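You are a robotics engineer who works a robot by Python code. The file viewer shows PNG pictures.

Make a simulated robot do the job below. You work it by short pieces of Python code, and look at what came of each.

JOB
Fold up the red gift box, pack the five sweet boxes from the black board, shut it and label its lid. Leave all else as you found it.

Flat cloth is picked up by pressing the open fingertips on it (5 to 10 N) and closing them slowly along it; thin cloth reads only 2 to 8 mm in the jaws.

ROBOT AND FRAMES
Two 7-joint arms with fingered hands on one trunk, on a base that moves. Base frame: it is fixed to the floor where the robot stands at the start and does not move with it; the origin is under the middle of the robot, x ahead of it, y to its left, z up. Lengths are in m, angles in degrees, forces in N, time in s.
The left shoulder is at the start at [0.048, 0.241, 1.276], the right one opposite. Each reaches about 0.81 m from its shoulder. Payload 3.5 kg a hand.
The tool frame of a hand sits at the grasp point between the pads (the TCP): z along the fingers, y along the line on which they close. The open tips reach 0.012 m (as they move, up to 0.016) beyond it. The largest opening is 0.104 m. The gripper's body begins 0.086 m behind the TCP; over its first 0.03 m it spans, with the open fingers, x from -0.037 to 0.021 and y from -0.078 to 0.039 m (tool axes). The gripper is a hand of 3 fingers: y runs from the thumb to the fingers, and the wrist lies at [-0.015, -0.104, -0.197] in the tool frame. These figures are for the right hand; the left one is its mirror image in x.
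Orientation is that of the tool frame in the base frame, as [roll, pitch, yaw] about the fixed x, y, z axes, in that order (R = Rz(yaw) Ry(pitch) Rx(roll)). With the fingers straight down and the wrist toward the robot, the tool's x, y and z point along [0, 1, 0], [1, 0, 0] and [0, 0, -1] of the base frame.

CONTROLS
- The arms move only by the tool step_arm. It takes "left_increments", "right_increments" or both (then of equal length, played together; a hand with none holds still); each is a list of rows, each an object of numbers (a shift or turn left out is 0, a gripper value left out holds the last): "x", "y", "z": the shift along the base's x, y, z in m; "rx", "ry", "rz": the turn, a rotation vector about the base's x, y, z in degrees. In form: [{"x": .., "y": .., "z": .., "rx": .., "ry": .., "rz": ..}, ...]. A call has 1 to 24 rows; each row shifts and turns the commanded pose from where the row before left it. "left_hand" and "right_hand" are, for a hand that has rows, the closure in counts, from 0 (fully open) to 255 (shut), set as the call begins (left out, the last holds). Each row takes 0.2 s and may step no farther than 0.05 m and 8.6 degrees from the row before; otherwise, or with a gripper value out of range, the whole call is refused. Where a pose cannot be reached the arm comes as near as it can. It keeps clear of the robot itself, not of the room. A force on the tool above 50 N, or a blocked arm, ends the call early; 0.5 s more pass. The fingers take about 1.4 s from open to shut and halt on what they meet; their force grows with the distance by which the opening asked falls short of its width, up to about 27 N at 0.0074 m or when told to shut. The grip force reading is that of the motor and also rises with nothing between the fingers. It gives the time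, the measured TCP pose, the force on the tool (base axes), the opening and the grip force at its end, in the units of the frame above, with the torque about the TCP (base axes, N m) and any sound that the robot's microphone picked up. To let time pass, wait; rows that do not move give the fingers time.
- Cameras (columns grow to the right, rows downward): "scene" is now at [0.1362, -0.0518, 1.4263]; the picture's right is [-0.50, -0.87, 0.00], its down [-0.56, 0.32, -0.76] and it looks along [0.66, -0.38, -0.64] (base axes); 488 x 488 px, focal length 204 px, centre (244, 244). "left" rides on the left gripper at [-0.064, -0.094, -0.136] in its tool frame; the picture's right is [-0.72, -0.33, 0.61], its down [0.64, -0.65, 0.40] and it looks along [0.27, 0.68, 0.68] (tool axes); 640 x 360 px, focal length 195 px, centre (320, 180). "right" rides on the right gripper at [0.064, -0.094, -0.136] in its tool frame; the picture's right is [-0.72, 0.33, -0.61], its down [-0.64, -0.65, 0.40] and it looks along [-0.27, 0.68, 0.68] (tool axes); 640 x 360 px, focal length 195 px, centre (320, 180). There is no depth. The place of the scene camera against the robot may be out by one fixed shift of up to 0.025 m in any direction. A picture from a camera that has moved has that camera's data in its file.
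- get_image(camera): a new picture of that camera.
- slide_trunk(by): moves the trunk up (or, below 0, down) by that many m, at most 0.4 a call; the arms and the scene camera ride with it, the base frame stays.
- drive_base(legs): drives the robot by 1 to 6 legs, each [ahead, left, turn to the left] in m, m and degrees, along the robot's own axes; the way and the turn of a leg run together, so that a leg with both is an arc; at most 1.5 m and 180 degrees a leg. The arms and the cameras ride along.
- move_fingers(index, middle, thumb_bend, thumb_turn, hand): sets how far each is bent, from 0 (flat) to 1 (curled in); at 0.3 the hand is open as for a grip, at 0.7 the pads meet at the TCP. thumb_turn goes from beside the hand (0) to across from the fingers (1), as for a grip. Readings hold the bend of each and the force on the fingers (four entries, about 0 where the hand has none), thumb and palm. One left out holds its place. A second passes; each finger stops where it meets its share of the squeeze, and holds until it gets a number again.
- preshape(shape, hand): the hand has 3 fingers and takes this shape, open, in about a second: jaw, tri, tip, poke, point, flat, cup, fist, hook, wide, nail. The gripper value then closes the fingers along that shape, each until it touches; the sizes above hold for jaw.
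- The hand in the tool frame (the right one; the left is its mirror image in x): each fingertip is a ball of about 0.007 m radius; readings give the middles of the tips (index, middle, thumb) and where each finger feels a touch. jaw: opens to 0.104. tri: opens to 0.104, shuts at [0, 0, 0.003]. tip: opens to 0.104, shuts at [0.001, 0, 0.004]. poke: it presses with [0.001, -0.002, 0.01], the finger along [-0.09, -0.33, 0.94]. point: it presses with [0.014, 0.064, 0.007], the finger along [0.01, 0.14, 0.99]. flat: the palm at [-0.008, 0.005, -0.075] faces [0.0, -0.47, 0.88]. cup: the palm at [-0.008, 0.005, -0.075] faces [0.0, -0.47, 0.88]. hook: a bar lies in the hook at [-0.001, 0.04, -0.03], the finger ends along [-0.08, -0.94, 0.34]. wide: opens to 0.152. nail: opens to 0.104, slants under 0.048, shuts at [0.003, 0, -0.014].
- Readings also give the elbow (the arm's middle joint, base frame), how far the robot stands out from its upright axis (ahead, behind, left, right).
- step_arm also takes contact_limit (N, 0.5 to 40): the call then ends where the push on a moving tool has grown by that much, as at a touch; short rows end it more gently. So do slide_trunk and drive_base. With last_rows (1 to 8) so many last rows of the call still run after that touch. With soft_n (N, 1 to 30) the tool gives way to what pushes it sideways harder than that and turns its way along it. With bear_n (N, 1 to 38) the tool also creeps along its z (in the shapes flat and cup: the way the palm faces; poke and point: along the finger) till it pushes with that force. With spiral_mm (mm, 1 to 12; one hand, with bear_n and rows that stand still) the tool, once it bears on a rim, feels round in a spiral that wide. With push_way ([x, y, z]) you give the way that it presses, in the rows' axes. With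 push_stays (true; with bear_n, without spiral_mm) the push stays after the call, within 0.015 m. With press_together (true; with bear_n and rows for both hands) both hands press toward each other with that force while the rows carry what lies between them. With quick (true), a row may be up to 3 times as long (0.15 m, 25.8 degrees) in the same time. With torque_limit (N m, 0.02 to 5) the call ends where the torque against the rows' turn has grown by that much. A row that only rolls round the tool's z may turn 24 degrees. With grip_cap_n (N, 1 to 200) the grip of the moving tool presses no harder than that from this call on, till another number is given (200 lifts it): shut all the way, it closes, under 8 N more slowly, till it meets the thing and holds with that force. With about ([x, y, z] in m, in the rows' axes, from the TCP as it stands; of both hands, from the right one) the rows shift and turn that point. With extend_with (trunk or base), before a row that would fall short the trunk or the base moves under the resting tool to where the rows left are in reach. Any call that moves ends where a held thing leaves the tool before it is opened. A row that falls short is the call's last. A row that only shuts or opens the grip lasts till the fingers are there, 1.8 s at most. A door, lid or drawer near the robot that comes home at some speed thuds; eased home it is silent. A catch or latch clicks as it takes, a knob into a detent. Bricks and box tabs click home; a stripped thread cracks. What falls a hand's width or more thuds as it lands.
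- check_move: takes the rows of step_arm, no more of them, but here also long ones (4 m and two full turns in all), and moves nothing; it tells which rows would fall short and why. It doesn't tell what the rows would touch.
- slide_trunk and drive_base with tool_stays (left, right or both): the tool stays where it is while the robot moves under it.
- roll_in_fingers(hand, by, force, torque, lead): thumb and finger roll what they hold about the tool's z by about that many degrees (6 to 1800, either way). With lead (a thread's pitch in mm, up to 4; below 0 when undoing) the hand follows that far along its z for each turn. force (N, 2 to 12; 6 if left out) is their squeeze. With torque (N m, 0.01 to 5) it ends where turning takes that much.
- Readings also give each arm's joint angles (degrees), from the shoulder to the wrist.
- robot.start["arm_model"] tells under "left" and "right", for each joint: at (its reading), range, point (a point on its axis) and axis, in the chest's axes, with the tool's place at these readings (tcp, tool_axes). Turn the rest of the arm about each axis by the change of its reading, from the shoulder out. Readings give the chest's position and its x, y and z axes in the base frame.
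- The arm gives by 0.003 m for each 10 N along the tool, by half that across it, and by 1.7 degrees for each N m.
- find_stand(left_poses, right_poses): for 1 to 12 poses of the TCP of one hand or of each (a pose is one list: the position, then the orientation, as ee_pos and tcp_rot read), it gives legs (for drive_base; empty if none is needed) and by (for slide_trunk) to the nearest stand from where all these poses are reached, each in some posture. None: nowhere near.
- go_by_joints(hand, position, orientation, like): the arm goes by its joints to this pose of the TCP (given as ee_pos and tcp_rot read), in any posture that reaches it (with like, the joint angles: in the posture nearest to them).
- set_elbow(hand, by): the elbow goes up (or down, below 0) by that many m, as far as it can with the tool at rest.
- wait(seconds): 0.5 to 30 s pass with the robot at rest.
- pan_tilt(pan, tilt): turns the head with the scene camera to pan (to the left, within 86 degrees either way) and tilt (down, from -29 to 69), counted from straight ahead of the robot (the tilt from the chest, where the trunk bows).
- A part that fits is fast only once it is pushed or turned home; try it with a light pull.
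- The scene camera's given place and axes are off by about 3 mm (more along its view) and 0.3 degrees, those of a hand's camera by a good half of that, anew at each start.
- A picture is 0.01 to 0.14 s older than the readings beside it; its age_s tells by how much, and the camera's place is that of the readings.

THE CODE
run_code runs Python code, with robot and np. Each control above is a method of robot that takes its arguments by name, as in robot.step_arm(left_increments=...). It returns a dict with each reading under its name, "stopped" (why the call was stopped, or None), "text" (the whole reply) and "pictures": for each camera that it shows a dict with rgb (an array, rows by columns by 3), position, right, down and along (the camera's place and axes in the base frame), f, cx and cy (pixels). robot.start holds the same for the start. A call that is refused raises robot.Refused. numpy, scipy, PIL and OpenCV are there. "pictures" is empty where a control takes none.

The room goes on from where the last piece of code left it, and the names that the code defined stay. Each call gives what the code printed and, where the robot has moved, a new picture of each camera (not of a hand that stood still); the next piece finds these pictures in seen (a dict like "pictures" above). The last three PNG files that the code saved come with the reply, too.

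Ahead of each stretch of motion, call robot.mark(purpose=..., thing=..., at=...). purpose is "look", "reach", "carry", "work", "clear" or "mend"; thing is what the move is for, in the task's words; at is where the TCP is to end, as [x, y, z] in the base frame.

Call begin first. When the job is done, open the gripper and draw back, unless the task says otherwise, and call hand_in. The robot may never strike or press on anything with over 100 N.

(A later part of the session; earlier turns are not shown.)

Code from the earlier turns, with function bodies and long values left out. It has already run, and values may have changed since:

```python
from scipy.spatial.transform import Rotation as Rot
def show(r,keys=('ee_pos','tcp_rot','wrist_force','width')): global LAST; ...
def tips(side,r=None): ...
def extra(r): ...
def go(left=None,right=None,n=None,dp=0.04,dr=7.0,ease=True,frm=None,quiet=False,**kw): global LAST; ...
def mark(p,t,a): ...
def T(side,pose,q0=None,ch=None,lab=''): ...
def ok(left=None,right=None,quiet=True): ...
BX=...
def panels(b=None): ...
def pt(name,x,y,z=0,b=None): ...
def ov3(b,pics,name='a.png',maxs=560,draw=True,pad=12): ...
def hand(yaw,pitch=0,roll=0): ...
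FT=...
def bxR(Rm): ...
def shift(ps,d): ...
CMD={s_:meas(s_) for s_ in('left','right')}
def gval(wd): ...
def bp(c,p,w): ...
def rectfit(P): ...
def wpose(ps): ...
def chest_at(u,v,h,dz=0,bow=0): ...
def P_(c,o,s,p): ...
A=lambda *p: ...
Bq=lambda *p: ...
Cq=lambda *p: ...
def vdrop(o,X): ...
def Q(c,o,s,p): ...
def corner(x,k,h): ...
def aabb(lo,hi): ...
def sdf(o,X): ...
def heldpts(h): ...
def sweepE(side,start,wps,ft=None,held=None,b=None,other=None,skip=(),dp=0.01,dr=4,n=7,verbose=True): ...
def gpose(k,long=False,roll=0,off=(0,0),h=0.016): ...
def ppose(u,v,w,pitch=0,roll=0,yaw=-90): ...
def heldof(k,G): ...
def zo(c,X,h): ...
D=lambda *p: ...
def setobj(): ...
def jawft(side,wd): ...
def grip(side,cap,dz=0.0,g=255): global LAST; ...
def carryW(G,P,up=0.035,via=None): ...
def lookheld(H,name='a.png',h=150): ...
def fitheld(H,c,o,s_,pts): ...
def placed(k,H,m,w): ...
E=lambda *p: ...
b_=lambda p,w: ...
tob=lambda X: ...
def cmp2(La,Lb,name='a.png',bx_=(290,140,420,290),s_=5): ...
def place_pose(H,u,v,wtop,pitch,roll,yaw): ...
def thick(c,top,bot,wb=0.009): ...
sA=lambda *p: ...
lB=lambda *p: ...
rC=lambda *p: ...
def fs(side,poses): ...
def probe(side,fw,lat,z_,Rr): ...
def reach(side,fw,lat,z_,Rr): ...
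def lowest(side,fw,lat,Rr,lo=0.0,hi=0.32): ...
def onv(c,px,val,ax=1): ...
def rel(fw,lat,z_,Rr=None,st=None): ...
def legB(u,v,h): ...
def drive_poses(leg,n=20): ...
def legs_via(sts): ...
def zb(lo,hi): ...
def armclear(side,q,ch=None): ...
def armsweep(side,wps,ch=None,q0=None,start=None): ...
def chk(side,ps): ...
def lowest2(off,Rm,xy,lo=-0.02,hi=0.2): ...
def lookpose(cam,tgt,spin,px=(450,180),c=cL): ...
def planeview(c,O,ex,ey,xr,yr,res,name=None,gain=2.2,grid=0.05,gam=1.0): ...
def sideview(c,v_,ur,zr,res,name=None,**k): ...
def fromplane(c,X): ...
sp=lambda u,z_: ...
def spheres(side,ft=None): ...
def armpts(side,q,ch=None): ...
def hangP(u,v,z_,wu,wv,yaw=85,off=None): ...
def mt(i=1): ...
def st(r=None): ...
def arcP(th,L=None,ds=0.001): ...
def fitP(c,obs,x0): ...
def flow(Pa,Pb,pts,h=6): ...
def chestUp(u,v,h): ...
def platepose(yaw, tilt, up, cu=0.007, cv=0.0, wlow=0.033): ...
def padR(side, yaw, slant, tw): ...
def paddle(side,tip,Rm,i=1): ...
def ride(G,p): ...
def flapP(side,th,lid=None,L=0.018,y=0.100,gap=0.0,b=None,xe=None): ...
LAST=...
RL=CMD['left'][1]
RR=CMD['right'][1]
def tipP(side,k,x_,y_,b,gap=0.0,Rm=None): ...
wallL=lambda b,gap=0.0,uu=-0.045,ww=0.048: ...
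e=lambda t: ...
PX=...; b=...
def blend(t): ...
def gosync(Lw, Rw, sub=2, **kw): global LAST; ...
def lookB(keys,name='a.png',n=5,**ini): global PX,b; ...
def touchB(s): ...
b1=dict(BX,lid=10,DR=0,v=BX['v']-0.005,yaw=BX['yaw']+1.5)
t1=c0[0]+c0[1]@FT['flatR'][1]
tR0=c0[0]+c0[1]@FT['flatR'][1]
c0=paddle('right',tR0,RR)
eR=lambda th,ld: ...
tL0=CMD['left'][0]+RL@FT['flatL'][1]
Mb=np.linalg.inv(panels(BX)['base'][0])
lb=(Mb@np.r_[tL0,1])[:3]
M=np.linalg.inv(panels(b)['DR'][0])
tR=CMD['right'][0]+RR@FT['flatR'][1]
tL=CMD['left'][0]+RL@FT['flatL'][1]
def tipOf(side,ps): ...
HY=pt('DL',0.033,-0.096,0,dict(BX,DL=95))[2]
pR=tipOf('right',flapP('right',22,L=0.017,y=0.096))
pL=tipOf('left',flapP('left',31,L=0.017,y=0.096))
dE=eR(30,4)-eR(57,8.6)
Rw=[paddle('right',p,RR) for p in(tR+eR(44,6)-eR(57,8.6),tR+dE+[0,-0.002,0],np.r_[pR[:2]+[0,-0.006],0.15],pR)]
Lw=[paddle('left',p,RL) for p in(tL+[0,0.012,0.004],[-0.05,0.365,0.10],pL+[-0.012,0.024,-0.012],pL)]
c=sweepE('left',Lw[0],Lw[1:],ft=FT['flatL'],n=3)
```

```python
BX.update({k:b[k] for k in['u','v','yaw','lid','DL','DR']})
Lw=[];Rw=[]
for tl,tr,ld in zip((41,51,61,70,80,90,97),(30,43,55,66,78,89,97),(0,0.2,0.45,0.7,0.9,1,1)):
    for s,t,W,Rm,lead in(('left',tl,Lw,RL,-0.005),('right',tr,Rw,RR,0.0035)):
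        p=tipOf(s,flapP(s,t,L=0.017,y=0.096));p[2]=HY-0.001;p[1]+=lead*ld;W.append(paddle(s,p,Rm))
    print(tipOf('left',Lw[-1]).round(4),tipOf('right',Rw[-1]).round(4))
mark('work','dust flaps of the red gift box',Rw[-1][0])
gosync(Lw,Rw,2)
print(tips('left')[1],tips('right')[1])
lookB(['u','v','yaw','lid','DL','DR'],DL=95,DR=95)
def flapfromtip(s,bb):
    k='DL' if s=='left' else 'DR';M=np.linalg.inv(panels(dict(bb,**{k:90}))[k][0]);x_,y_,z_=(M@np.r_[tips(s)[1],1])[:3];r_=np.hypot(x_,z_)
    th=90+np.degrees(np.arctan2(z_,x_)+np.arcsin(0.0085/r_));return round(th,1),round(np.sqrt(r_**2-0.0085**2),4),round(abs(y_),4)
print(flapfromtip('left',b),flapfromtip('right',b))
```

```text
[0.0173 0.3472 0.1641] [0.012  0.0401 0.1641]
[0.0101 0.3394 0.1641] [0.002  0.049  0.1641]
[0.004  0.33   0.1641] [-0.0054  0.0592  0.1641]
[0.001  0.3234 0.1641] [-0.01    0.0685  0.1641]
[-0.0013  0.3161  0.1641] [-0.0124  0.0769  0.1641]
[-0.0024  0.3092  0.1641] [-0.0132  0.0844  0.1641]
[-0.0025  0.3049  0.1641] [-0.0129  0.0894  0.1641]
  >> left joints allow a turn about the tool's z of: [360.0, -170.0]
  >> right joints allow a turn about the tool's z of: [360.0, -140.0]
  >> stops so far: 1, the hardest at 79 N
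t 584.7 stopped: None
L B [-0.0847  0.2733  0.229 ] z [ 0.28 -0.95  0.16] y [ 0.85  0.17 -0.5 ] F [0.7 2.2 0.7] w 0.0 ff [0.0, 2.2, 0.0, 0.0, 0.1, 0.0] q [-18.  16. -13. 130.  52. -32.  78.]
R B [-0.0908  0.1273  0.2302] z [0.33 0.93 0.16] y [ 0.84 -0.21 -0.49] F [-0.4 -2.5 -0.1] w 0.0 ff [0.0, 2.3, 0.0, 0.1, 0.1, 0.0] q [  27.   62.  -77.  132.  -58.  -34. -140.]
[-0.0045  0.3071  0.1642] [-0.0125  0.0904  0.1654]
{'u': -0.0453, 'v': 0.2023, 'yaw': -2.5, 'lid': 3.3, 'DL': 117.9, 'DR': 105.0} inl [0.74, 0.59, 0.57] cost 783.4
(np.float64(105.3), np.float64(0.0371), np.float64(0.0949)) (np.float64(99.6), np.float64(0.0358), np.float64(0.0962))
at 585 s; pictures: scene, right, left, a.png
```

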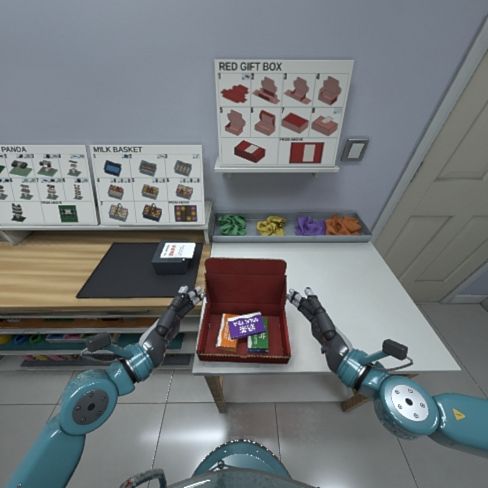

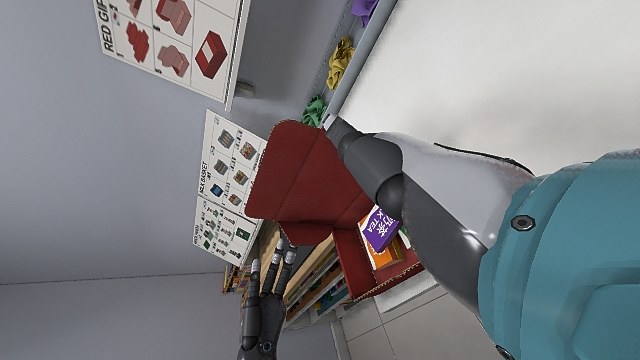

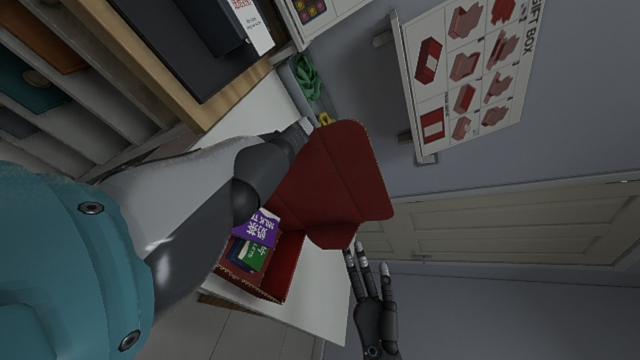

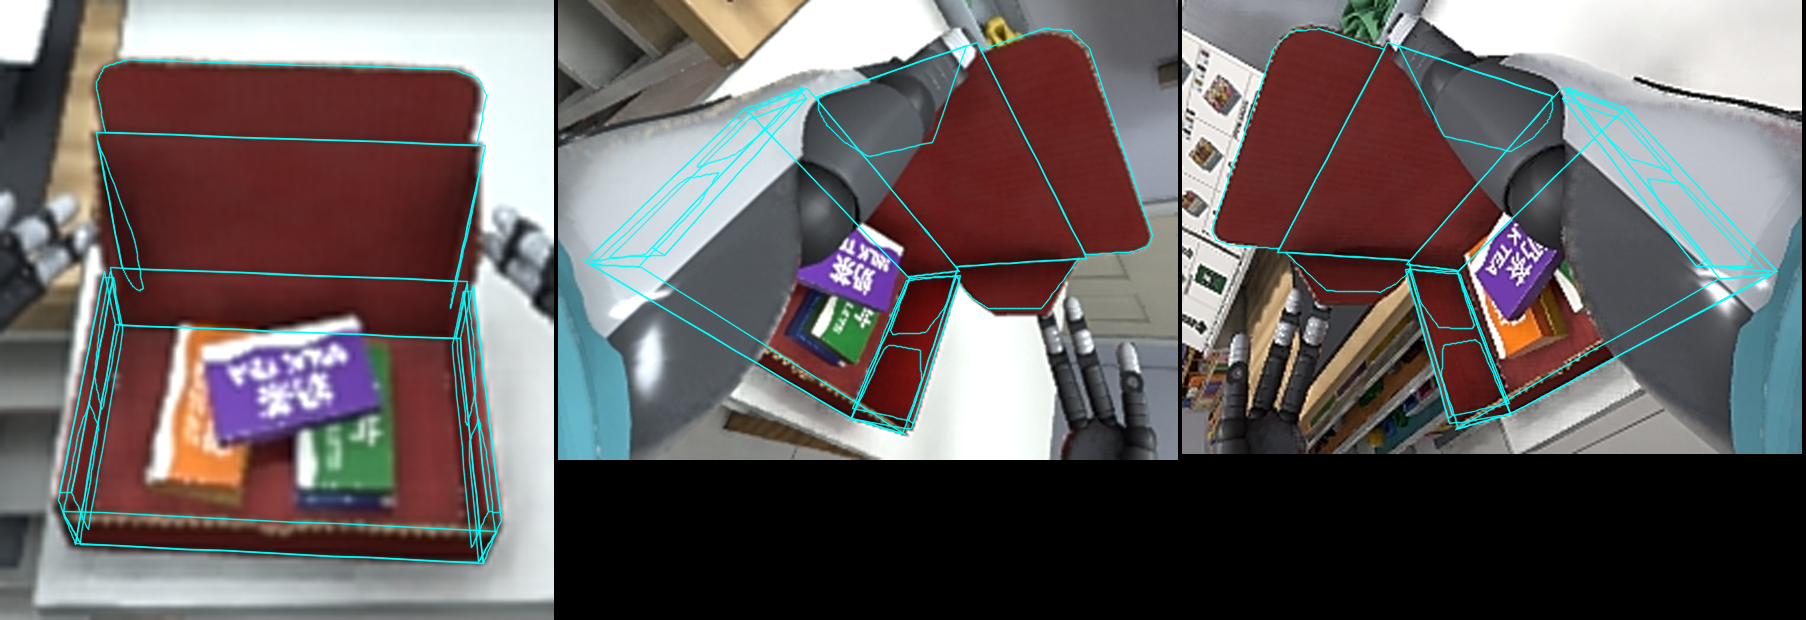

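```python
BX.update({k:b[k] for k in['u','v','yaw','lid']});BX.update(DL=103,DR=99)
B0=dict(BX);Ml=np.linalg.inv(panels(B0)['lid'][0]);TIP0={s:tips(s)[1] for s in('left','right')};C0={s:CMD[s] for s in TIP0}
def pullP(s,ld): return shift(C0[s],(panels(dict(B0,lid=ld))['lid'][0]@Ml@np.r_[TIP0[s],1])[:3]-TIP0[s])
for ld in(35,55,64):
    for s in TIP0: print(ld,tipOf(s,pullP(s,ld)).round(4),end=' ');sweepE(s,pullP(s,ld),[],b=dict(B0,lid=ld),n=5)
lds=np.linspace(B0['lid'],35,6)[1:]
print(ok([pullP('left',l) for l in(20,35,50,64)],[pullP('right',l) for l in(20,35,50,64)]))
mark('work','lid of the red gift box',pullP('right',64)[0])
gosync([pullP('left',l) for l in lds],[pullP('right',l) for l in lds],2)
lookB(['u','v','yaw','lid','B'],lid=35)
print(flapfromtip('left',b),flapfromtip('right',b))
```

```text
35 [-0.0469  0.3068  0.1301] [(-6, 'DL', 'middletip', '1/1'), (16, 'lid', 'indextip', '1/1'), (25, 'T', 'indextip', '1/1'), (50, 'SL', 'middletip', '1/1'), (51, 'IL', 'middletip', '1/1')]
35 [-0.0581  0.0913  0.1306] [(-2, 'DR', 'middletip', '1/1'), (19, 'lid', 'indextip', '1/1'), (26, 'T', 'indextip', '1/1'), (50, 'SR', 'middletip', '1/1'), (51, 'IR', 'middletip', '1/1')]
55 [-0.0628  0.3074  0.0984] [(-6, 'DL', 'middletip', '1/1'), (10, 'lid', 'indextip', '1/1'), (18, 'SL', 'middle2', '1/1'), (19, 'IL', 'middle2', '1/1'), (20, 'OL', 'middle2', '1/1')]
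55 [-0.0747  0.092   0.099 ] [(-2, 'DR', 'middletip', '1/1'), (13, 'lid', 'indextip', '1/1'), (18, 'SR', 'middletip', '1/1'), (19, 'IR', 'middletip', '1/1'), (20, 'OR', 'middle2', '1/1')]
64 [-0.0662  0.3076  0.0827] [(-6, 'DL', 'middletip', '1/1'), (3, 'SL', 'middle2', '1/1'), (4, 'IL', 'middle2', '1/1'), (5, 'OL', 'middle2', '1/1'), (8, 'FL', 'middle2', '1/1')]
64 [-0.0784  0.0922  0.0832] [(-2, 'DR', 'middletip', '1/1'), (2, 'SR', 'middletip', '1/1'), (3, 'IR', 'middletip', '1/1'), (5, 'OR', 'middle2', '1/1'), (7, 'FR', 'middle2', '1/1')]
True
  >> left joints allow a turn about the tool's z of: [360.0, -180.0]
  >> right joints allow a turn about the tool's z of: [360.0, -130.0]
  >> stops so far: 1, the hardest at 79 N
t 587.8 stopped: None
L B [-0.1299  0.2753  0.1975] z [ 0.28 -0.95  0.16] y [ 0.85  0.17 -0.5 ] F [ 0.1 -0.1  0.3] w 0.0 ff [0.0, 0.0, 0.1, 0.1, 0.1, 0.1] q [-26.  23. -18. 128.  60. -18.  69.]
R B [-0.1372  0.1312  0.1977] z [0.33 0.93 0.17] y [ 0.84 -0.21 -0.5 ] F [ 0.5  0.2 -1.1] w 0.0 ff [0.1, 0.0, 0.0, 0.0, 0.0, 0.0] q [  18.   61.  -79.  130.  -73.  -38. -134.]
{'u': -0.0491, 'v': 0.2026, 'yaw': -1.9, 'lid': 56.9, 'B': 64.3} inl [0.6, 0.45, 0.39] cost 1196.6
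(np.float64(101.3), np.float64(0.0511), np.float64(0.1111)) (np.float64(99.3), np.float64(0.0532), np.float64(0.1127))
at 588 s; pictures: scene, right, left, a.png
```

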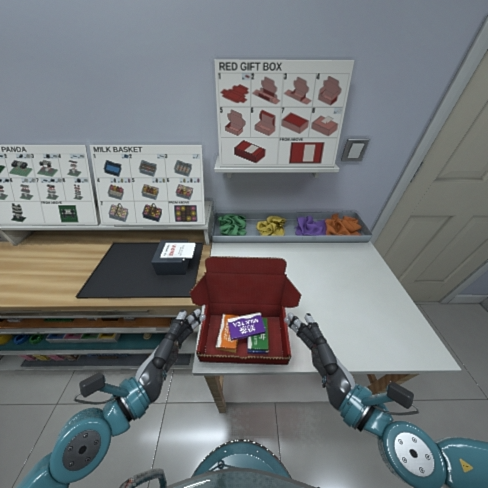

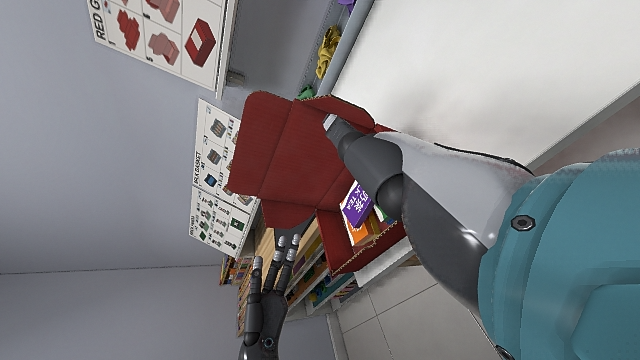

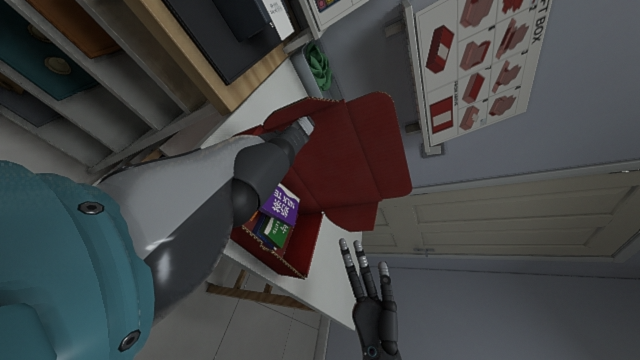

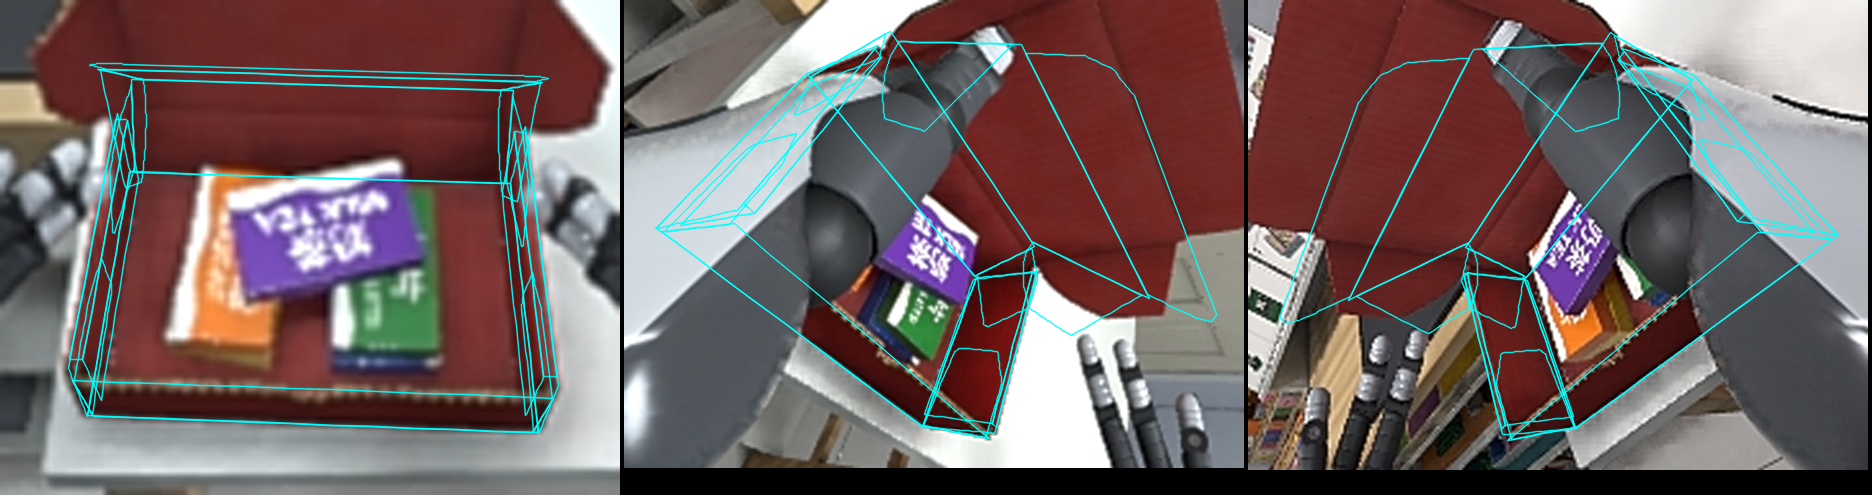

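```python
lookB(['u','v','yaw','B','F','lid','DL','DR','T'],n=8,u=-0.049,v=0.2025,yaw=-2,lid=5,DL=56,DR=55)
ov3(b,PX,'b.png',maxs=620,draw=False)
print(LAST['text'])
```

```text
{'u': -0.0487, 'v': 0.2014, 'yaw': -1.9, 'B': 84.8, 'F': 84.3, 'lid': 3.4, 'DL': 55.3, 'DR': 52.1, 'T': -0.4} inl [0.81, 0.74, 0.56] cost 662.3
time_s: 587.8
left_ee_pos: [0.4046, -0.1012, 0.9955]
left_tcp_rot: [-71.7, 58.5, -141.8]
left_wrist_force: [0.1, -0.1, 0.3]
left_wrist_torque: [-0.01, 0.01, 0.04]
left_width: 0.0
left_finger_force: 0.1
left_shape: flat
left_bend: [0.0, 0.0, 0.32, 0.0]
left_finger forces: [0.0, 0.0, 0.1, 0.1, 0.1, 0.1]
left_fingertips: [[-0.0124, 0.0958, -0.0239], [0.0116, 0.1074, -0.0202], [-0.0399, 0.0562, -0.047]]
left_joint angles: [-25.5, 23.0, -17.7, 128.0, 60.2, -18.4, 68.8]
left_elbow: [-0.0253, 0.1437, 1.0174]
right_ee_pos: [0.4123, -0.2453, 0.9957]
right_tcp_rot: [-71.4, -58.3, -29.4]
right_wrist_force: [0.5, 0.3, -1.1]
right_wrist_torque: [0.01, 0.01, 0.01]
right_width: 0.0
right_finger_force: 0.1
right_shape: flat
right_bend: [0.03, 0.0, 0.7, 0.0]
right_finger forces: [0.1, 0.0, 0.0, 0.0, 0.0, 0.0]
right_fingertips: [[0.0109, 0.0918, -0.0191], [-0.012, 0.1064, -0.0191], [0.0414, 0.0559, -0.0473]]
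right_joint angles: [18.0, 60.6, -79.0, 130.0, -72.6, -37.5, -133.9]
right_elbow: [0.2274, -0.6724, 1.1105]
left joints allow a turn about the tool's z of: [360.0, -180.0]
right joints allow a turn about the tool's z of: [360.0, -130.0]
trunk travel left (down, up): [-0.372, 0.382]
robot x, y, heading: [0.0796, -0.1937, 6.0]
stands out: [0.424, 0.24, 0.417, 0.554]
chest position: [0.1096, -0.1946, 1.2772]
chest axes: [[0.9914, 0.106, -0.0772], [-0.1063, 0.9943, 0.0], [0.0768, 0.0082, 0.997]]
head pan, tilt: [-0.1, 42.1]
stops so far: 1, the hardest at 79 N
at 588 s; pictures: a.png, b.png
```

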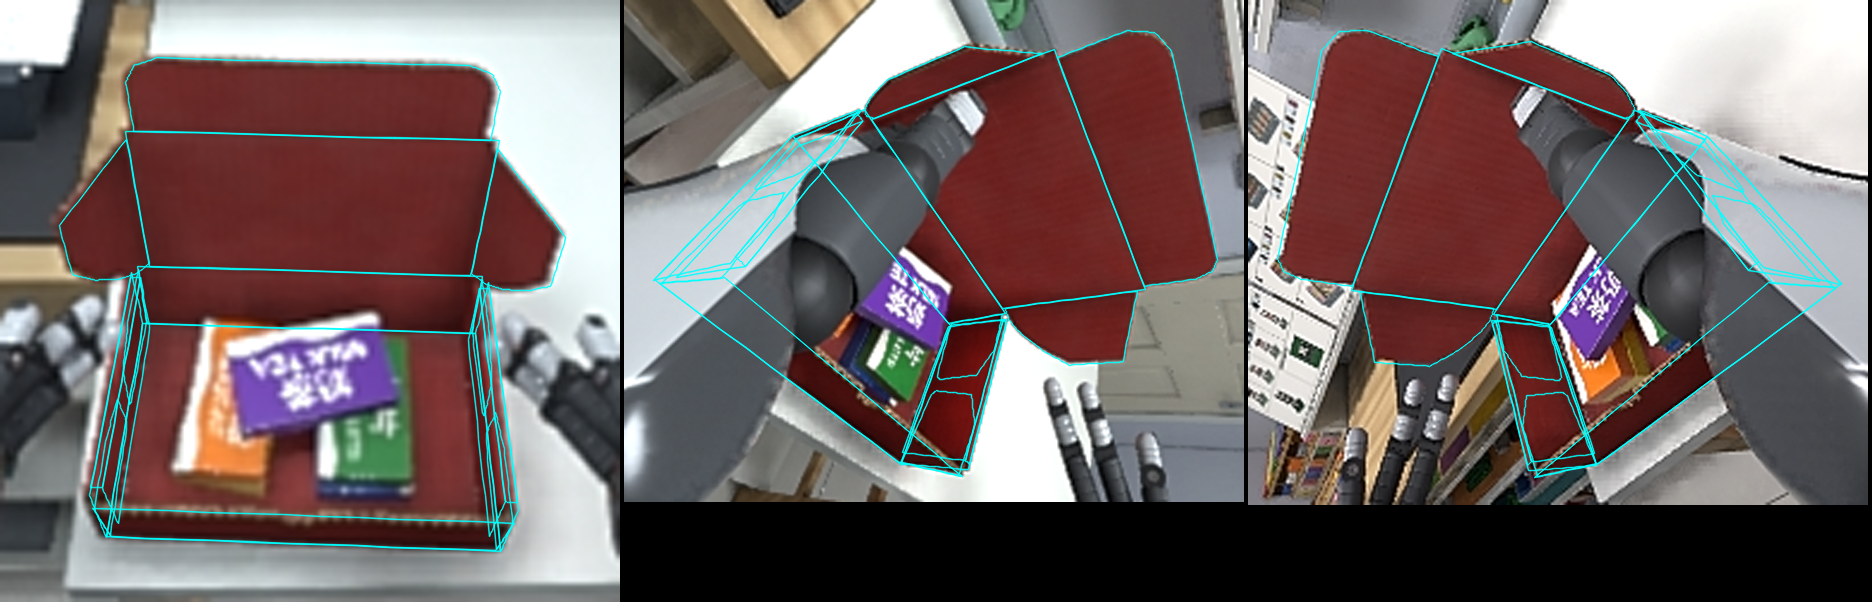

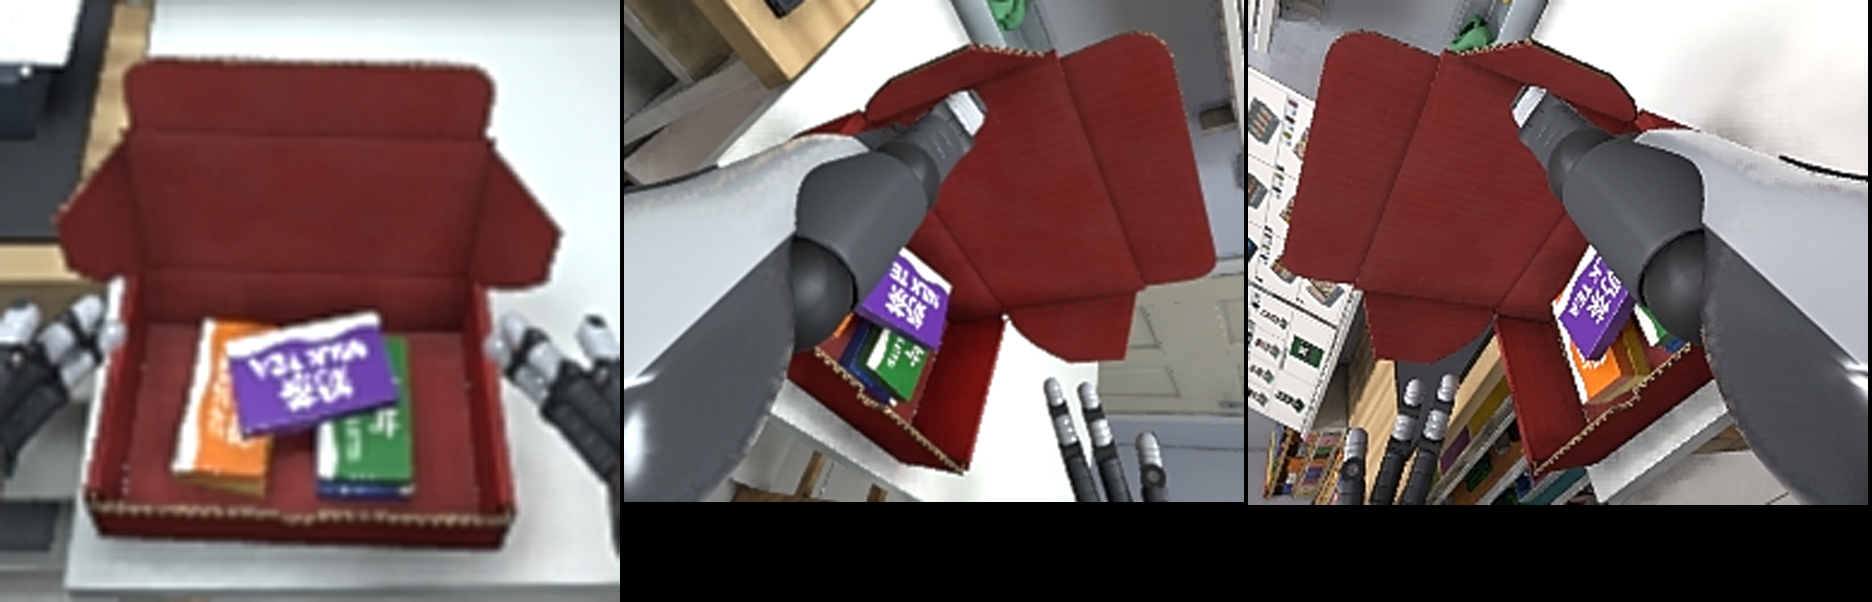

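```python
BX.update({k:b[k] for k in['u','v','yaw','DL','DR']});BX.update(B=85.6,lid=2.8,F=84.5,T=0)
def tk(th,dl,pitch,dz=0.0,s_=0.031,roll=15):
    bb=dict(BX,T=th,lid=BX['lid']+dl);Rm=bxR(hand(0,pitch,roll))
    return (pt('T',s_,-0.005,0,bb)+[0,0,dz]-Rm@[0,0,0.0035],Rm),bb
TK=[(0,0,15,0),(8,-1.4,27,-0.001),(20,-3.5,39,-0.0015),(36,-6,49,-0.0015),(56,-9,58,-0.0015),(78,-12,67,-0.0015),(99,-13.5,74,-0.0015)]
q=LAST['right_joint angles']
for a in TK:
    ps,bb=tk(*a);print(a,ps[0].round(4),end=' ');sweepE('right',ps,[],ft=jawft('right',0.003),b=bb,n=4)
G0=tk(*TK[0])[0];GA=(G0[0]-G0[1][:,2]*0.02+[0,0,0.035],G0[1]);print(G0[1].T.round(2))
G=CMD['right'];Rmid=Rot.from_rotvec(0.5*Rot.from_matrix(GA[1]@G[1].T).as_rotvec()).as_matrix()@G[1]
M1=(np.array([-0.075,0.15,0.27]),Rmid)
sweepE('right',G,[],ft=jawft('right',0.104),n=3)
sweepE('right',G,[M1,GA],ft=jawft('right',0.07),n=3,other=(CMD['left'],FT['flatL']));sweepE('right',GA,[G0],ft=jawft('right',0.034),n=3)
W_=[M1,GA,G0]+[tk(*a)[0] for a in TK[1:]]
armsweep('right',W_[:3]);armsweep('right',W_);print(ok(None,W_,quiet=False))
```

```text
(0, 0, 15, 0) [0.0295 0.1929 0.2392] [(-3, 'T', 'index2', '1/1'), (20, 'lid', 'thumbtip', '1/1'), (91, 'DR', 'middletip', '1/1'), (106, 'DL', 'indextip', '1/1')]
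(8, -1.4, 27, -0.001) [0.0286 0.1929 0.2377] [(-6, 'T', 'index2', '1/1'), (19, 'lid', 'thumbtip', '1/1'), (91, 'DR', 'middletip', '1/1'), (106, 'DL', 'indextip', '1/1')]
(20, -3.5, 39, -0.0015) [0.0277 0.193  0.2356] [(-7, 'T', 'index2', '1/1'), (18, 'lid', 'thumbtip', '1/1'), (91, 'DR', 'middletip', '1/1'), (106, 'DL', 'indextip', '1/1')]
(36, -6, 49, -0.0015) [0.0264 0.193  0.2318] [(-6, 'T', 'index2', '1/1'), (19, 'lid', 'thumbtip', '1/1'), (91, 'DR', 'middletip', '1/1'), (106, 'DL', 'indextip', '1/1')]
(56, -9, 58, -0.0015) [0.0258 0.193  0.2247] [(-4, 'T', 'indextip', '1/1'), (21, 'lid', 'middletip', '1/1'), (90, 'DR', 'middletip', '1/1'), (105, 'DL', 'indextip', '1/1')]
(78, -12, 67, -0.0015) [0.0267 0.193  0.2144] [(-4, 'T', 'indextip', '1/1'), (20, 'lid', 'middletip', '1/1'), (87, 'F', 'wrist', '1/1'), (89, 'DR', 'middletip', '1/1')]
(99, -13.5, 74, -0.0015) [0.0271 0.193  0.203 ] [(-4, 'T', 'middletip', '1/1'), (18, 'lid', 'middletip', '1/1'), (52, 'F', 'wrist', '1/1'), (64, 'SR', 'wrist', '1/1')]
[[-0.04  0.97  0.25]
 [ 0.97 -0.03  0.26]
 [ 0.26  0.25 -0.93]]
[(65, 'SR', 'middle1', '1/1'), (66, 'OR', 'middle1', '1/1'), (67, 'IR', 'middle1', '1/1')]
[(8, 'T', 'middletip', '21/26'), (53, 'DR', 'middle1', '7/26'), (61, 'lid', 'middletip', '18/26')]
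[(10, 'T', 'indextip', '5/7'), (25, 'lid', 'thumbtip', '7/7'), (95, 'DR', 'middletip', '7/7')]
right arm [(182, 'T', 25), (221, 'lid', 25), (235, 'DR', 25)] q end [ 139.  -15. -147.  121.   22.  -44. -172.] emax 0.0859
right arm [(135, 'F', 25), (158, 'IL', 25), (158, 'SL', 25)] q end [  95.  -23. -147.  102.   10. -115. -172.] emax 0.1154
['right hand would fall short: row 4, 5, 6, 7, 8, 9, 10, 11, 12, 13, 14, 15 (row 4: joint 4, 7 at its end (1 is at the shoulder); short by 0.016 m and 9.0 degrees; another posture of the arm reaches the last pose; with extend_with the robot looks for a place from which the rows are in reach)', 'right fingertips at the last pose, as now bent (base frame): [[0.575, -0.162, 1.094], [0.587, -0.183, 1.106], [0.531, -0.143, 1.069]]']
False
at 588 s; pictures: scene
```

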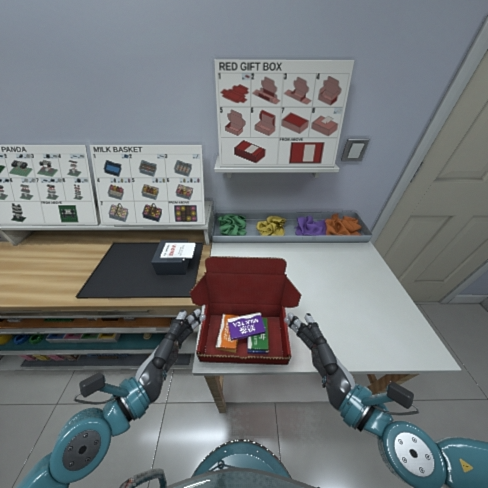

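```python
def tk(th,dl,pitch,dz=0.0,s_=0.031,roll=15,side='right',yy=-0.005):
    m=1 if side=='right' else -1
    bb=dict(BX,T=th,lid=BX['lid']+dl);Rm=bxR(hand(0,pitch,m*roll))
    return (pt('T',s_,m*yy,0,bb)+[0,0,dz]-Rm@[0,0,0.0035],Rm),bb
def cupP(side,ld,out=0.0,back=0.0,th=99,xf=0.034,al=0.103,sig=25,psi=28,bb=None):
    bb=dict(BX if bb is None else bb,lid=ld);m=1 if side=='left' else -1
    M=panels(bb)['lid'][0];a,l,n=M[:3,0],M[:3,1],M[:3,2];ein=-m*l
    s_,p_=np.radians(sig),np.radians(psi);e2=ein*np.cos(s_)-a*np.sin(s_)
    yh=-n*np.cos(p_)+e2*np.sin(p_);zh=e2*np.cos(p_)+n*np.sin(p_);Rm=np.c_[np.cross(yh,zh),yh,zh]
    k='DL' if side=='left' else 'DR';tt=pt(k,xf,-m*al,-0.0093,dict(bb,**{k:th}))-ein*out-n*back
    return (tt-Rm@np.array(jawft(side,CW)[2]),Rm)
CW=0.035
for s in('left','right'):
    print(s);q=LAST[s+'_joint angles'];m=1 if s=='left' else -1
    for ld in(3,35,65):
        bb=dict(BX,lid=ld,DL=99,DR=99,T=55);sweepE(s,cupP(s,ld),[],ft=jawft(s,CW),b=bb,n=4);q=T(s,cupP(s,ld),q0=q)
    for q0 in([20,30,0,100,0,-50,0],[0,20,m*20,110,m*60,-60,m*20]):
        q=q0
        for a in(TK[0],TK[3],TK[6]): q=T(s,tk(*a,side=s,roll=25,yy=-0.03)[0],q0=q,lab='tuck')
W_=[tk(*a,side='left',roll=25,yy=-0.03)[0] for a in TK];armsweep('left',W_);print(ok(W_,None,quiet=False))
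```

```text
left
[(-2, 'DL', 'thumbtip', '1/1'), (-2, 'lid', 'middletip', '1/1'), (29, 'T', 'index2', '1/1'), (73, 'B', 'middletip', '1/1')]
 [ 39.  28. -33.  72. 101. -67.  10.] e 0.0 0.0 margin 48 elbow [-0.24  0.58  0.26] wrist [0.03 0.5  0.26]
[(-2, 'DL', 'thumbtip', '1/1'), (-2, 'lid', 'middletip', '1/1'), (29, 'T', 'index2', '1/1'), (58, 'SL', 'thumbtip', '1/1')]
 [ 16.  29. -20.  94.  98. -55. -18.] e 0.0 0.0 margin 50 elbow [-0.33  0.59  0.22] wrist [-0.07  0.51  0.23]
[(-2, 'DL', 'thumbtip', '1/1'), (-2, 'lid', 'middletip', '1/1'), (8, 'SL', 'thumbtip', '1/1'), (9, 'IL', 'thumbtip', '1/1')]
 [  1.  18.  -7.  93. 104. -59. -64.] e 0.0 0.0 margin 41 elbow [-0.4   0.54  0.19] wrist [-0.14  0.51  0.15]
tuck [ 27.   8. -32. 120.   8. -78.  44.] e 0.0 0.0 margin 24 elbow [-0.28  0.48  0.21] wrist [-0.11  0.32  0.38]
tuck [  8.  13. -36. 119. -27. -31.  53.] e 0.0 0.0 margin 25 elbow [-0.37  0.5   0.18] wrist [-0.17  0.32  0.27]
tuck [ -4.  -6. -17.  96. -27.  23.  27.] e 0.0 0.0 margin 17 elbow [-0.43  0.41  0.18] wrist [-0.17  0.32  0.15]
tuck [ 29.  11. -34. 120.   9. -77.  47.] e 0.0 0.0 margin 24 elbow [-0.27  0.49  0.21] wrist [-0.11  0.32  0.38]
tuck [  9.  14. -37. 119. -29. -32.  56.] e 0.0 0.0 margin 25 elbow [-0.37  0.51  0.18] wrist [-0.17  0.32  0.27]
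tuck [ -4.  -7. -16.  96. -28.  24.  28.] e 0.0 0.0 margin 16 elbow [-0.43  0.41  0.18] wrist [-0.17  0.32  0.15]
right
[(-2, 'DR', 'thumbtip', '1/1'), (-2, 'lid', 'middletip', '1/1'), (29, 'T', 'index2', '1/1'), (73, 'B', 'middletip', '1/1')]
 [  94.   38. -139.   78. -149.  -42.  -49.] e 0.0 0.0 margin 8 elbow [-0.16 -0.2   0.45] wrist [ 0.01 -0.11  0.26]
[(-2, 'DR', 'thumbtip', '1/1'), (-2, 'lid', 'middletip', '1/1'), (29, 'T', 'index2', '1/1'), (58, 'SR', 'thumbtip', '1/1')]
 [  79.   54. -121.   98. -137.  -28. -104.] e 0.0 0.0 margin 26 elbow [-0.23 -0.26  0.41] wrist [-0.09 -0.1   0.23]
[(-2, 'DR', 'thumbtip', '1/1'), (-2, 'lid', 'middletip', '1/1'), (8, 'SR', 'thumbtip', '1/1'), (9, 'IR', 'thumbtip', '1/1')]
 [  49.   56.  -97.   96. -139.  -36. -145.] e 0.0 0.0 margin 25 elbow [-0.28 -0.26  0.34] wrist [-0.16 -0.1   0.15]
tuck [ 24.  10. -29. 124.   7. -79.  44.] e 0.0 0.0 margin 20 elbow [-0.29 -0.06  0.2 ] wrist [-0.12  0.09  0.38]
tuck [  4.  13. -32. 122. -29. -32.  53.] e 0.0 0.0 margin 22 elbow [-0.39 -0.08  0.18] wrist [-0.18  0.09  0.27]
tuck [ -7.  -7. -13.  99. -27.  24.  26.] e 0.0 0.0 margin 16 elbow [-0.44  0.01  0.18] wrist [-0.18  0.09  0.15]
tuck [ 22.   6. -26. 124.   6. -80.  40.] e 0.0 0.0 margin 20 elbow [-0.3  -0.05  0.2 ] wrist [-0.12  0.09  0.38]
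tuck [  3.  11. -30. 122. -26. -30.  49.] e 0.0 0.0 margin 22 elbow [-0.4  -0.07  0.18] wrist [-0.18  0.09  0.27]
tuck [ -6.  -6. -14.  99. -25.  23.  25.] e 0.0 0.0 margin 17 elbow [-0.44  0.01  0.18] wrist [-0.18  0.09  0.15]
left arm [(44, 'F', 25), (46, 'OL', 25), (47, 'FL', 25)] q end [ -6. -15.  -8.  96. -50.  30.  44.] emax 0.0
['every row is in reach', 'left fingertips at the last pose, as now bent (base frame): [[0.568, -0.13, 1.099], [0.583, -0.11, 1.106], [0.527, -0.149, 1.07]]']
True
at 588 s; pictures: scene
```

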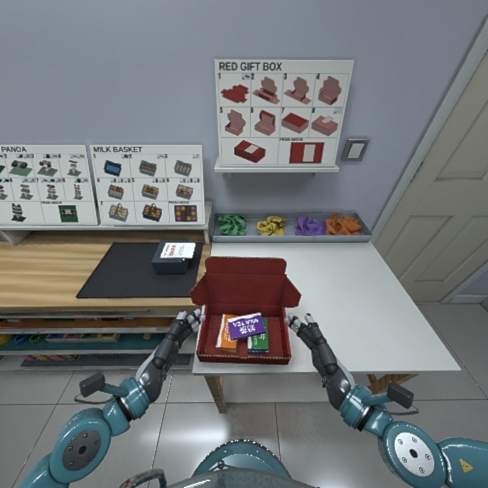

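```python
tkL=lambda *a:tk(*a,side='left',roll=22,yy=-0.025)
G0=tkL(*TK[0])[0];GA=(G0[0]-G0[1][:,2]*0.015+[0,0,0.033],G0[1])
G=CMD['left'];Rmid=Rot.from_rotvec(0.55*Rot.from_matrix(GA[1]@G[1].T).as_rotvec()).as_matrix()@G[1]
M1=(np.array([-0.055,0.245,0.282]),Rmid)
c0=sweepE('left',G,[],ft=jawft('left',0.104),n=3)
c1=sweepE('left',G,[M1,GA],ft=jawft('left',0.045),n=3,other=(CMD['right'],FT['flatR']));c2=sweepE('left',GA,[G0],ft=jawft('left',0.04),n=3)
c3=sweepE('left',G,[M1],ft=jawft('left',0.104),n=3)
g_=ok([M1,GA,G0]+[tkL(*a)[0] for a in TK[1:]],None);print(g_)
if min(c0,c1,c2,c3)>=6 and g_:
    mark('reach','tuck flap of the red gift box',G0[0])
    LAST=robot.preshape(shape='jaw',hand='left')
    go([M1,GA,G0],None,left_hand=gval(0.04),dp=0.03,dr=8)
    lookB(['u','v','yaw','lid','T'])
    M=np.linalg.inv(panels(b)['T'][0]);print([(M@np.r_[t,1])[:3].round(4) for t in tips('left')])
```

```text
[(65, 'DL', 'index1', '1/1'), (65, 'SL', 'middle1', '1/1'), (66, 'IL', 'middle1', '1/1')]
[(7, 'T', 'middletip', '21/24'), (55, 'DL', 'middle1', '6/24'), (65, 'lid', 'middletip', '19/24')]
[(13, 'T', 'indextip', '4/6'), (26, 'lid', 'thumbtip', '6/6'), (79, 'DL', 'middletip', '6/6')]
[(23, 'T', 'middle2', '14/14'), (42, 'DL', 'middle1', '6/14'), (52, 'lid', 'middletip', '11/14')]
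True
  >> left joints allow a turn about the tool's z of: [230.0, -50.0]
  >> stops so far: 1, the hardest at 79 N
left err mm [-1.5  1.7  1.3] deg 0.3
t 592.1 stopped: None
L B [0.0291 0.2269 0.2404] z [ 0.23 -0.38 -0.9 ] y [ 0.97 -0.03  0.26] F [-0.1 -0.2  1.2] w 0.0405 ff [0.0, 0.1, 0.0, 0.0, 0.0, 0.1] q [ 34.  14. -42. 120.   8. -80.  55.]
R B [-0.137   0.131   0.1978] z [0.33 0.93 0.17] y [ 0.84 -0.21 -0.5 ] F [0.  1.  0.2] w 0.0 ff [0.0, 0.0, 0.0, 0.1, 0.0, 0.0] q [  18.   61.  -79.  130.  -73.  -38. -134.]
{'u': -0.0491, 'v': 0.2038, 'yaw': -2.0, 'lid': 2.3, 'T': 5.0} inl [0.74, 0.58, 0.52] cost 824.3
[array([ 0.0395,  0.0185, -0.0263]), array([ 0.0342,  0.0351, -0.0281]), array([0.0271, 0.0244, 0.0275])]
at 592 s; pictures: scene, left, a.png
```

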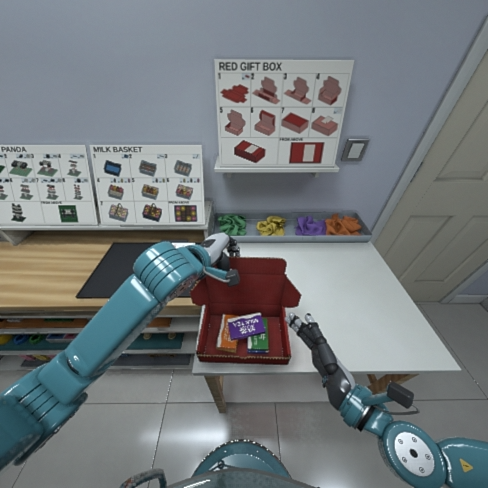

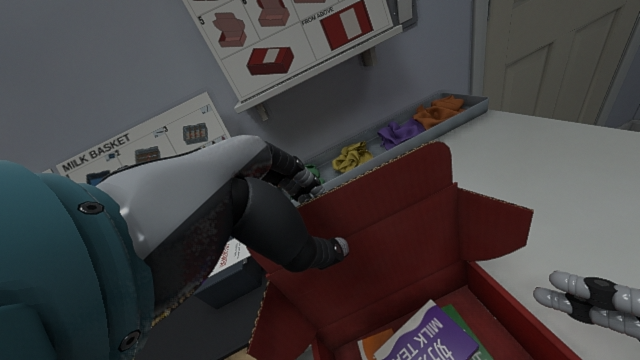

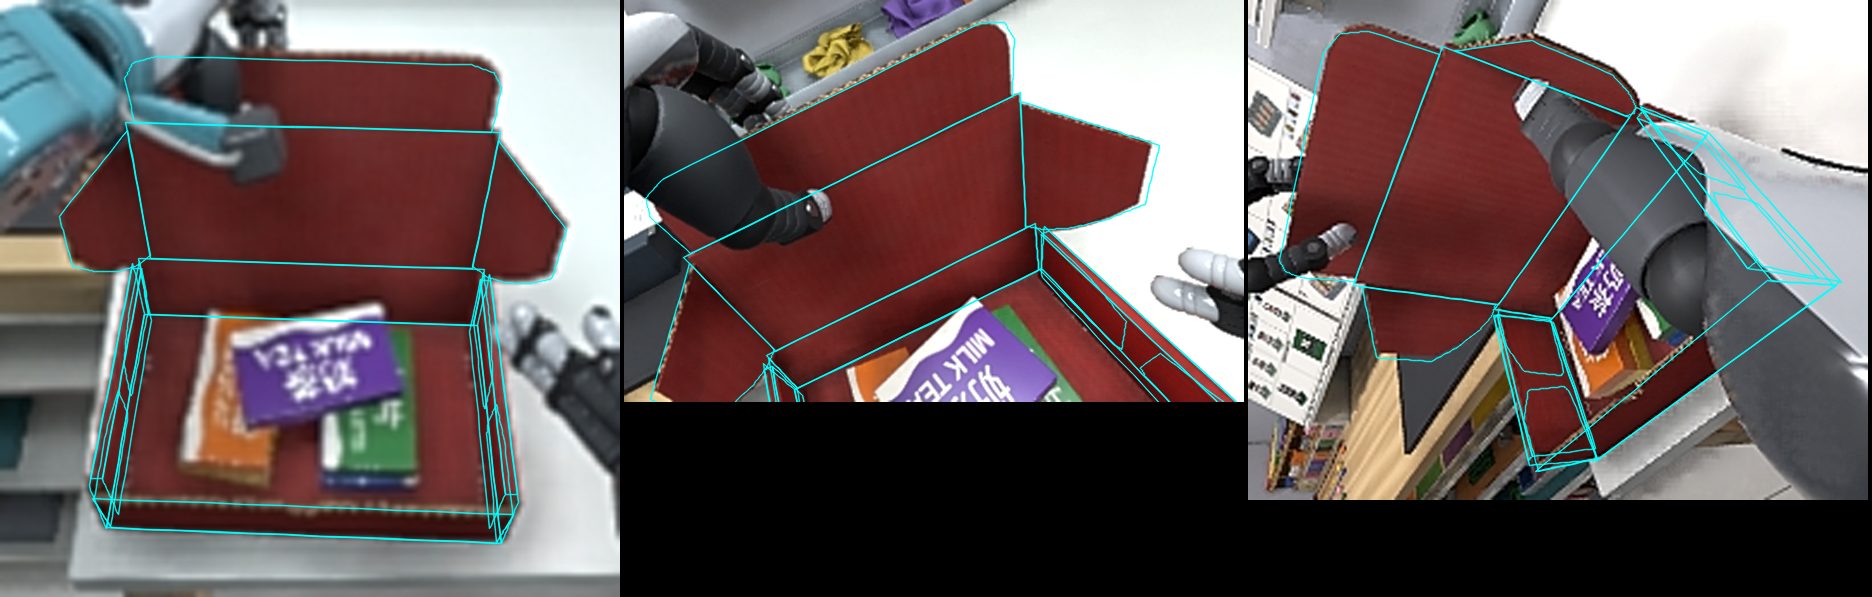

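```python
mark('work','tuck flap of the red gift box',tkL(*TK[-1])[0][0])
r=robot.step_arm(left_increments=[{}],left_hand=255,grip_cap_n=16);LAST=r;extra(r);show(r)
if not r['stopped']:
    gosync([tkL(*a)[0] for a in TK[1:5]],None,2)
    print(LAST['left_wrist_torque'],LAST.get('left_touch'))
    lookB(['u','v','yaw','lid','T'],lid=-6,T=56)
```

```text
>> left joints allow a turn about the tool's z of: [230.0, -50.0]
  >> stops so far: 1, the hardest at 79 N
t 594.9 stopped: None
L B [0.029  0.2267 0.2402] z [ 0.23 -0.38 -0.9 ] y [ 0.97 -0.03  0.26] F [-0.2 -1.2  0.5] w 0.0009 ff [8.9, 5.5, 0.1, 0.0, 14.3, 0.1] q [ 34.  14. -42. 120.   8. -80.  55.]
R B [-0.137   0.131   0.1978] z [0.32 0.93 0.16] y [ 0.84 -0.2  -0.5 ] F [-0.6 -0.8  0.1] w 0.0 ff [0.1, 0.0, 0.1, 0.0, 0.1, 0.0] q [  18.   61.  -79.  130.  -73.  -38. -134.]
  >> left joints allow a turn about the tool's z of: [150.0, -20.0]
  >> stops so far: 1, the hardest at 79 N
t 597.0 stopped: None
L B [0.023  0.2241 0.2298] z [ 0.77 -0.4  -0.49] y [ 0.53 -0.02  0.85] F [-1.9 -0.3 10.2] w 0.0 ff [13.2, 6.7, 0.0, 0.0, 15.5, 0.0] q [  7.  14. -41. 114. -59. -26.  78.]
R B [-0.1375  0.131   0.1979] z [0.32 0.93 0.17] y [ 0.84 -0.21 -0.49] F [-0.2 -0.5  0. ] w 0.0 ff [0.0, 0.1, 0.1, 0.0, 0.0, 0.0] q [  18.   61.  -79.  130.  -73.  -38. -134.]
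[0.07, 0.11, 0.01] [[-0.0044, 0.0043, 0.0029], [0.0113, 0.001, 0.0023], [0.0012, -0.0014, 0.0038]]
{'u': -0.0467, 'v': 0.2036, 'yaw': -2.1, 'lid': -3.7, 'T': 46.9} inl [0.72, 0.18, 0.51] cost 1201.8
at 597 s; pictures: scene, left, a.png
```

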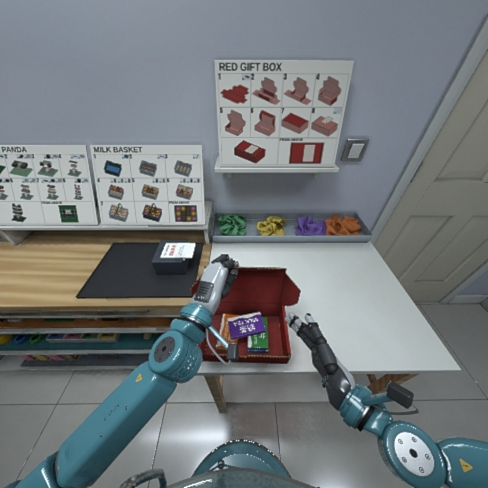

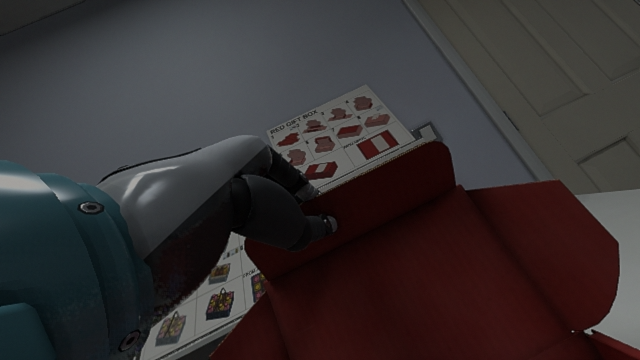

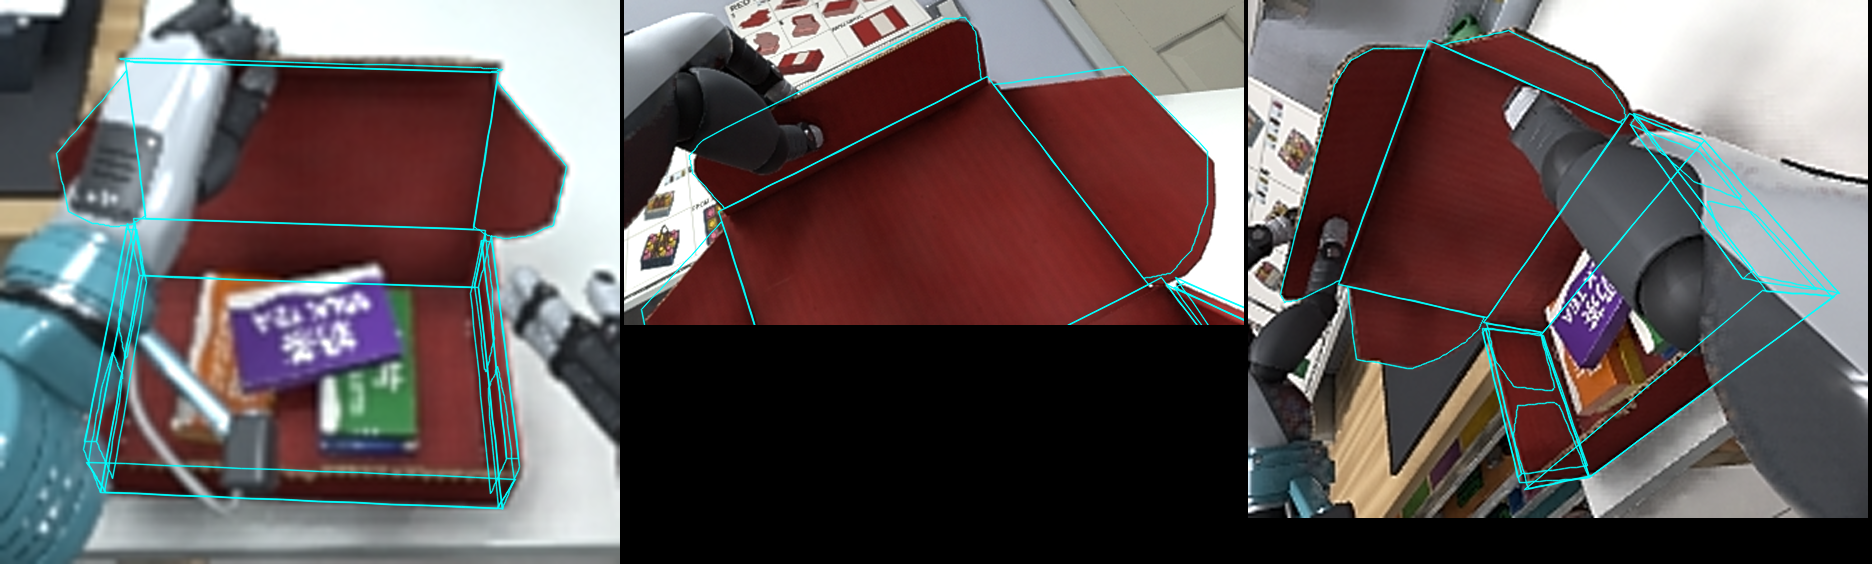

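```python
BX.update(u=-0.0472,v=0.2032,yaw=-2.0)
gosync([tkL(*a)[0] for a in[(72,-11.5,66,-0.002),(88,-13,73,-0.002),(103,-14,78,-0.002)]],None,2)
print(LAST['left_wrist_torque'],LAST.get('left_touch'),armclear('left',LAST['left_joint angles']))
lookB(['u','v','yaw','lid','T'],lid=-10,T=95)
```

```text
>> left joints allow a turn about the tool's z of: [290.0, -50.0]
  >> stops so far: 1, the hardest at 79 N
t 598.7 stopped: None
L B [0.0285 0.2257 0.2051] z [ 0.89 -0.41 -0.19] y [ 0.2  -0.01  0.98] F [ 0.2 -3.1  8.3] w 0.0 ff [10.5, 9.9, 0.0, 0.0, 12.2, 0.0] q [  14.   17.  -51.   92. -122.  -41.  140.]
R B [-0.1374  0.1307  0.1978] z [0.32 0.93 0.17] y [ 0.84 -0.21 -0.49] F [-0.2 -0.8  0.5] w 0.0 ff [0.1, 0.0, 0.0, 0.0, 0.0, 0.0] q [  18.   61.  -79.  130.  -73.  -38. -134.]
[0.01, -0.05, -0.02] [[-0.0032, 0.0022, 0.0028], [0.0097, 0.0018, 0.0044], [0.0006, -0.001, 0.0022]] [(34, 'F', 25), (37, 'OL', 25), (38, 'FL', 25)]
{'u': -0.0469, 'v': 0.2032, 'yaw': -1.8, 'lid': -12.9, 'T': 99.2} inl [0.75, 0.3, 0.46] cost 1105.2
at 599 s; pictures: scene, left, a.png
```

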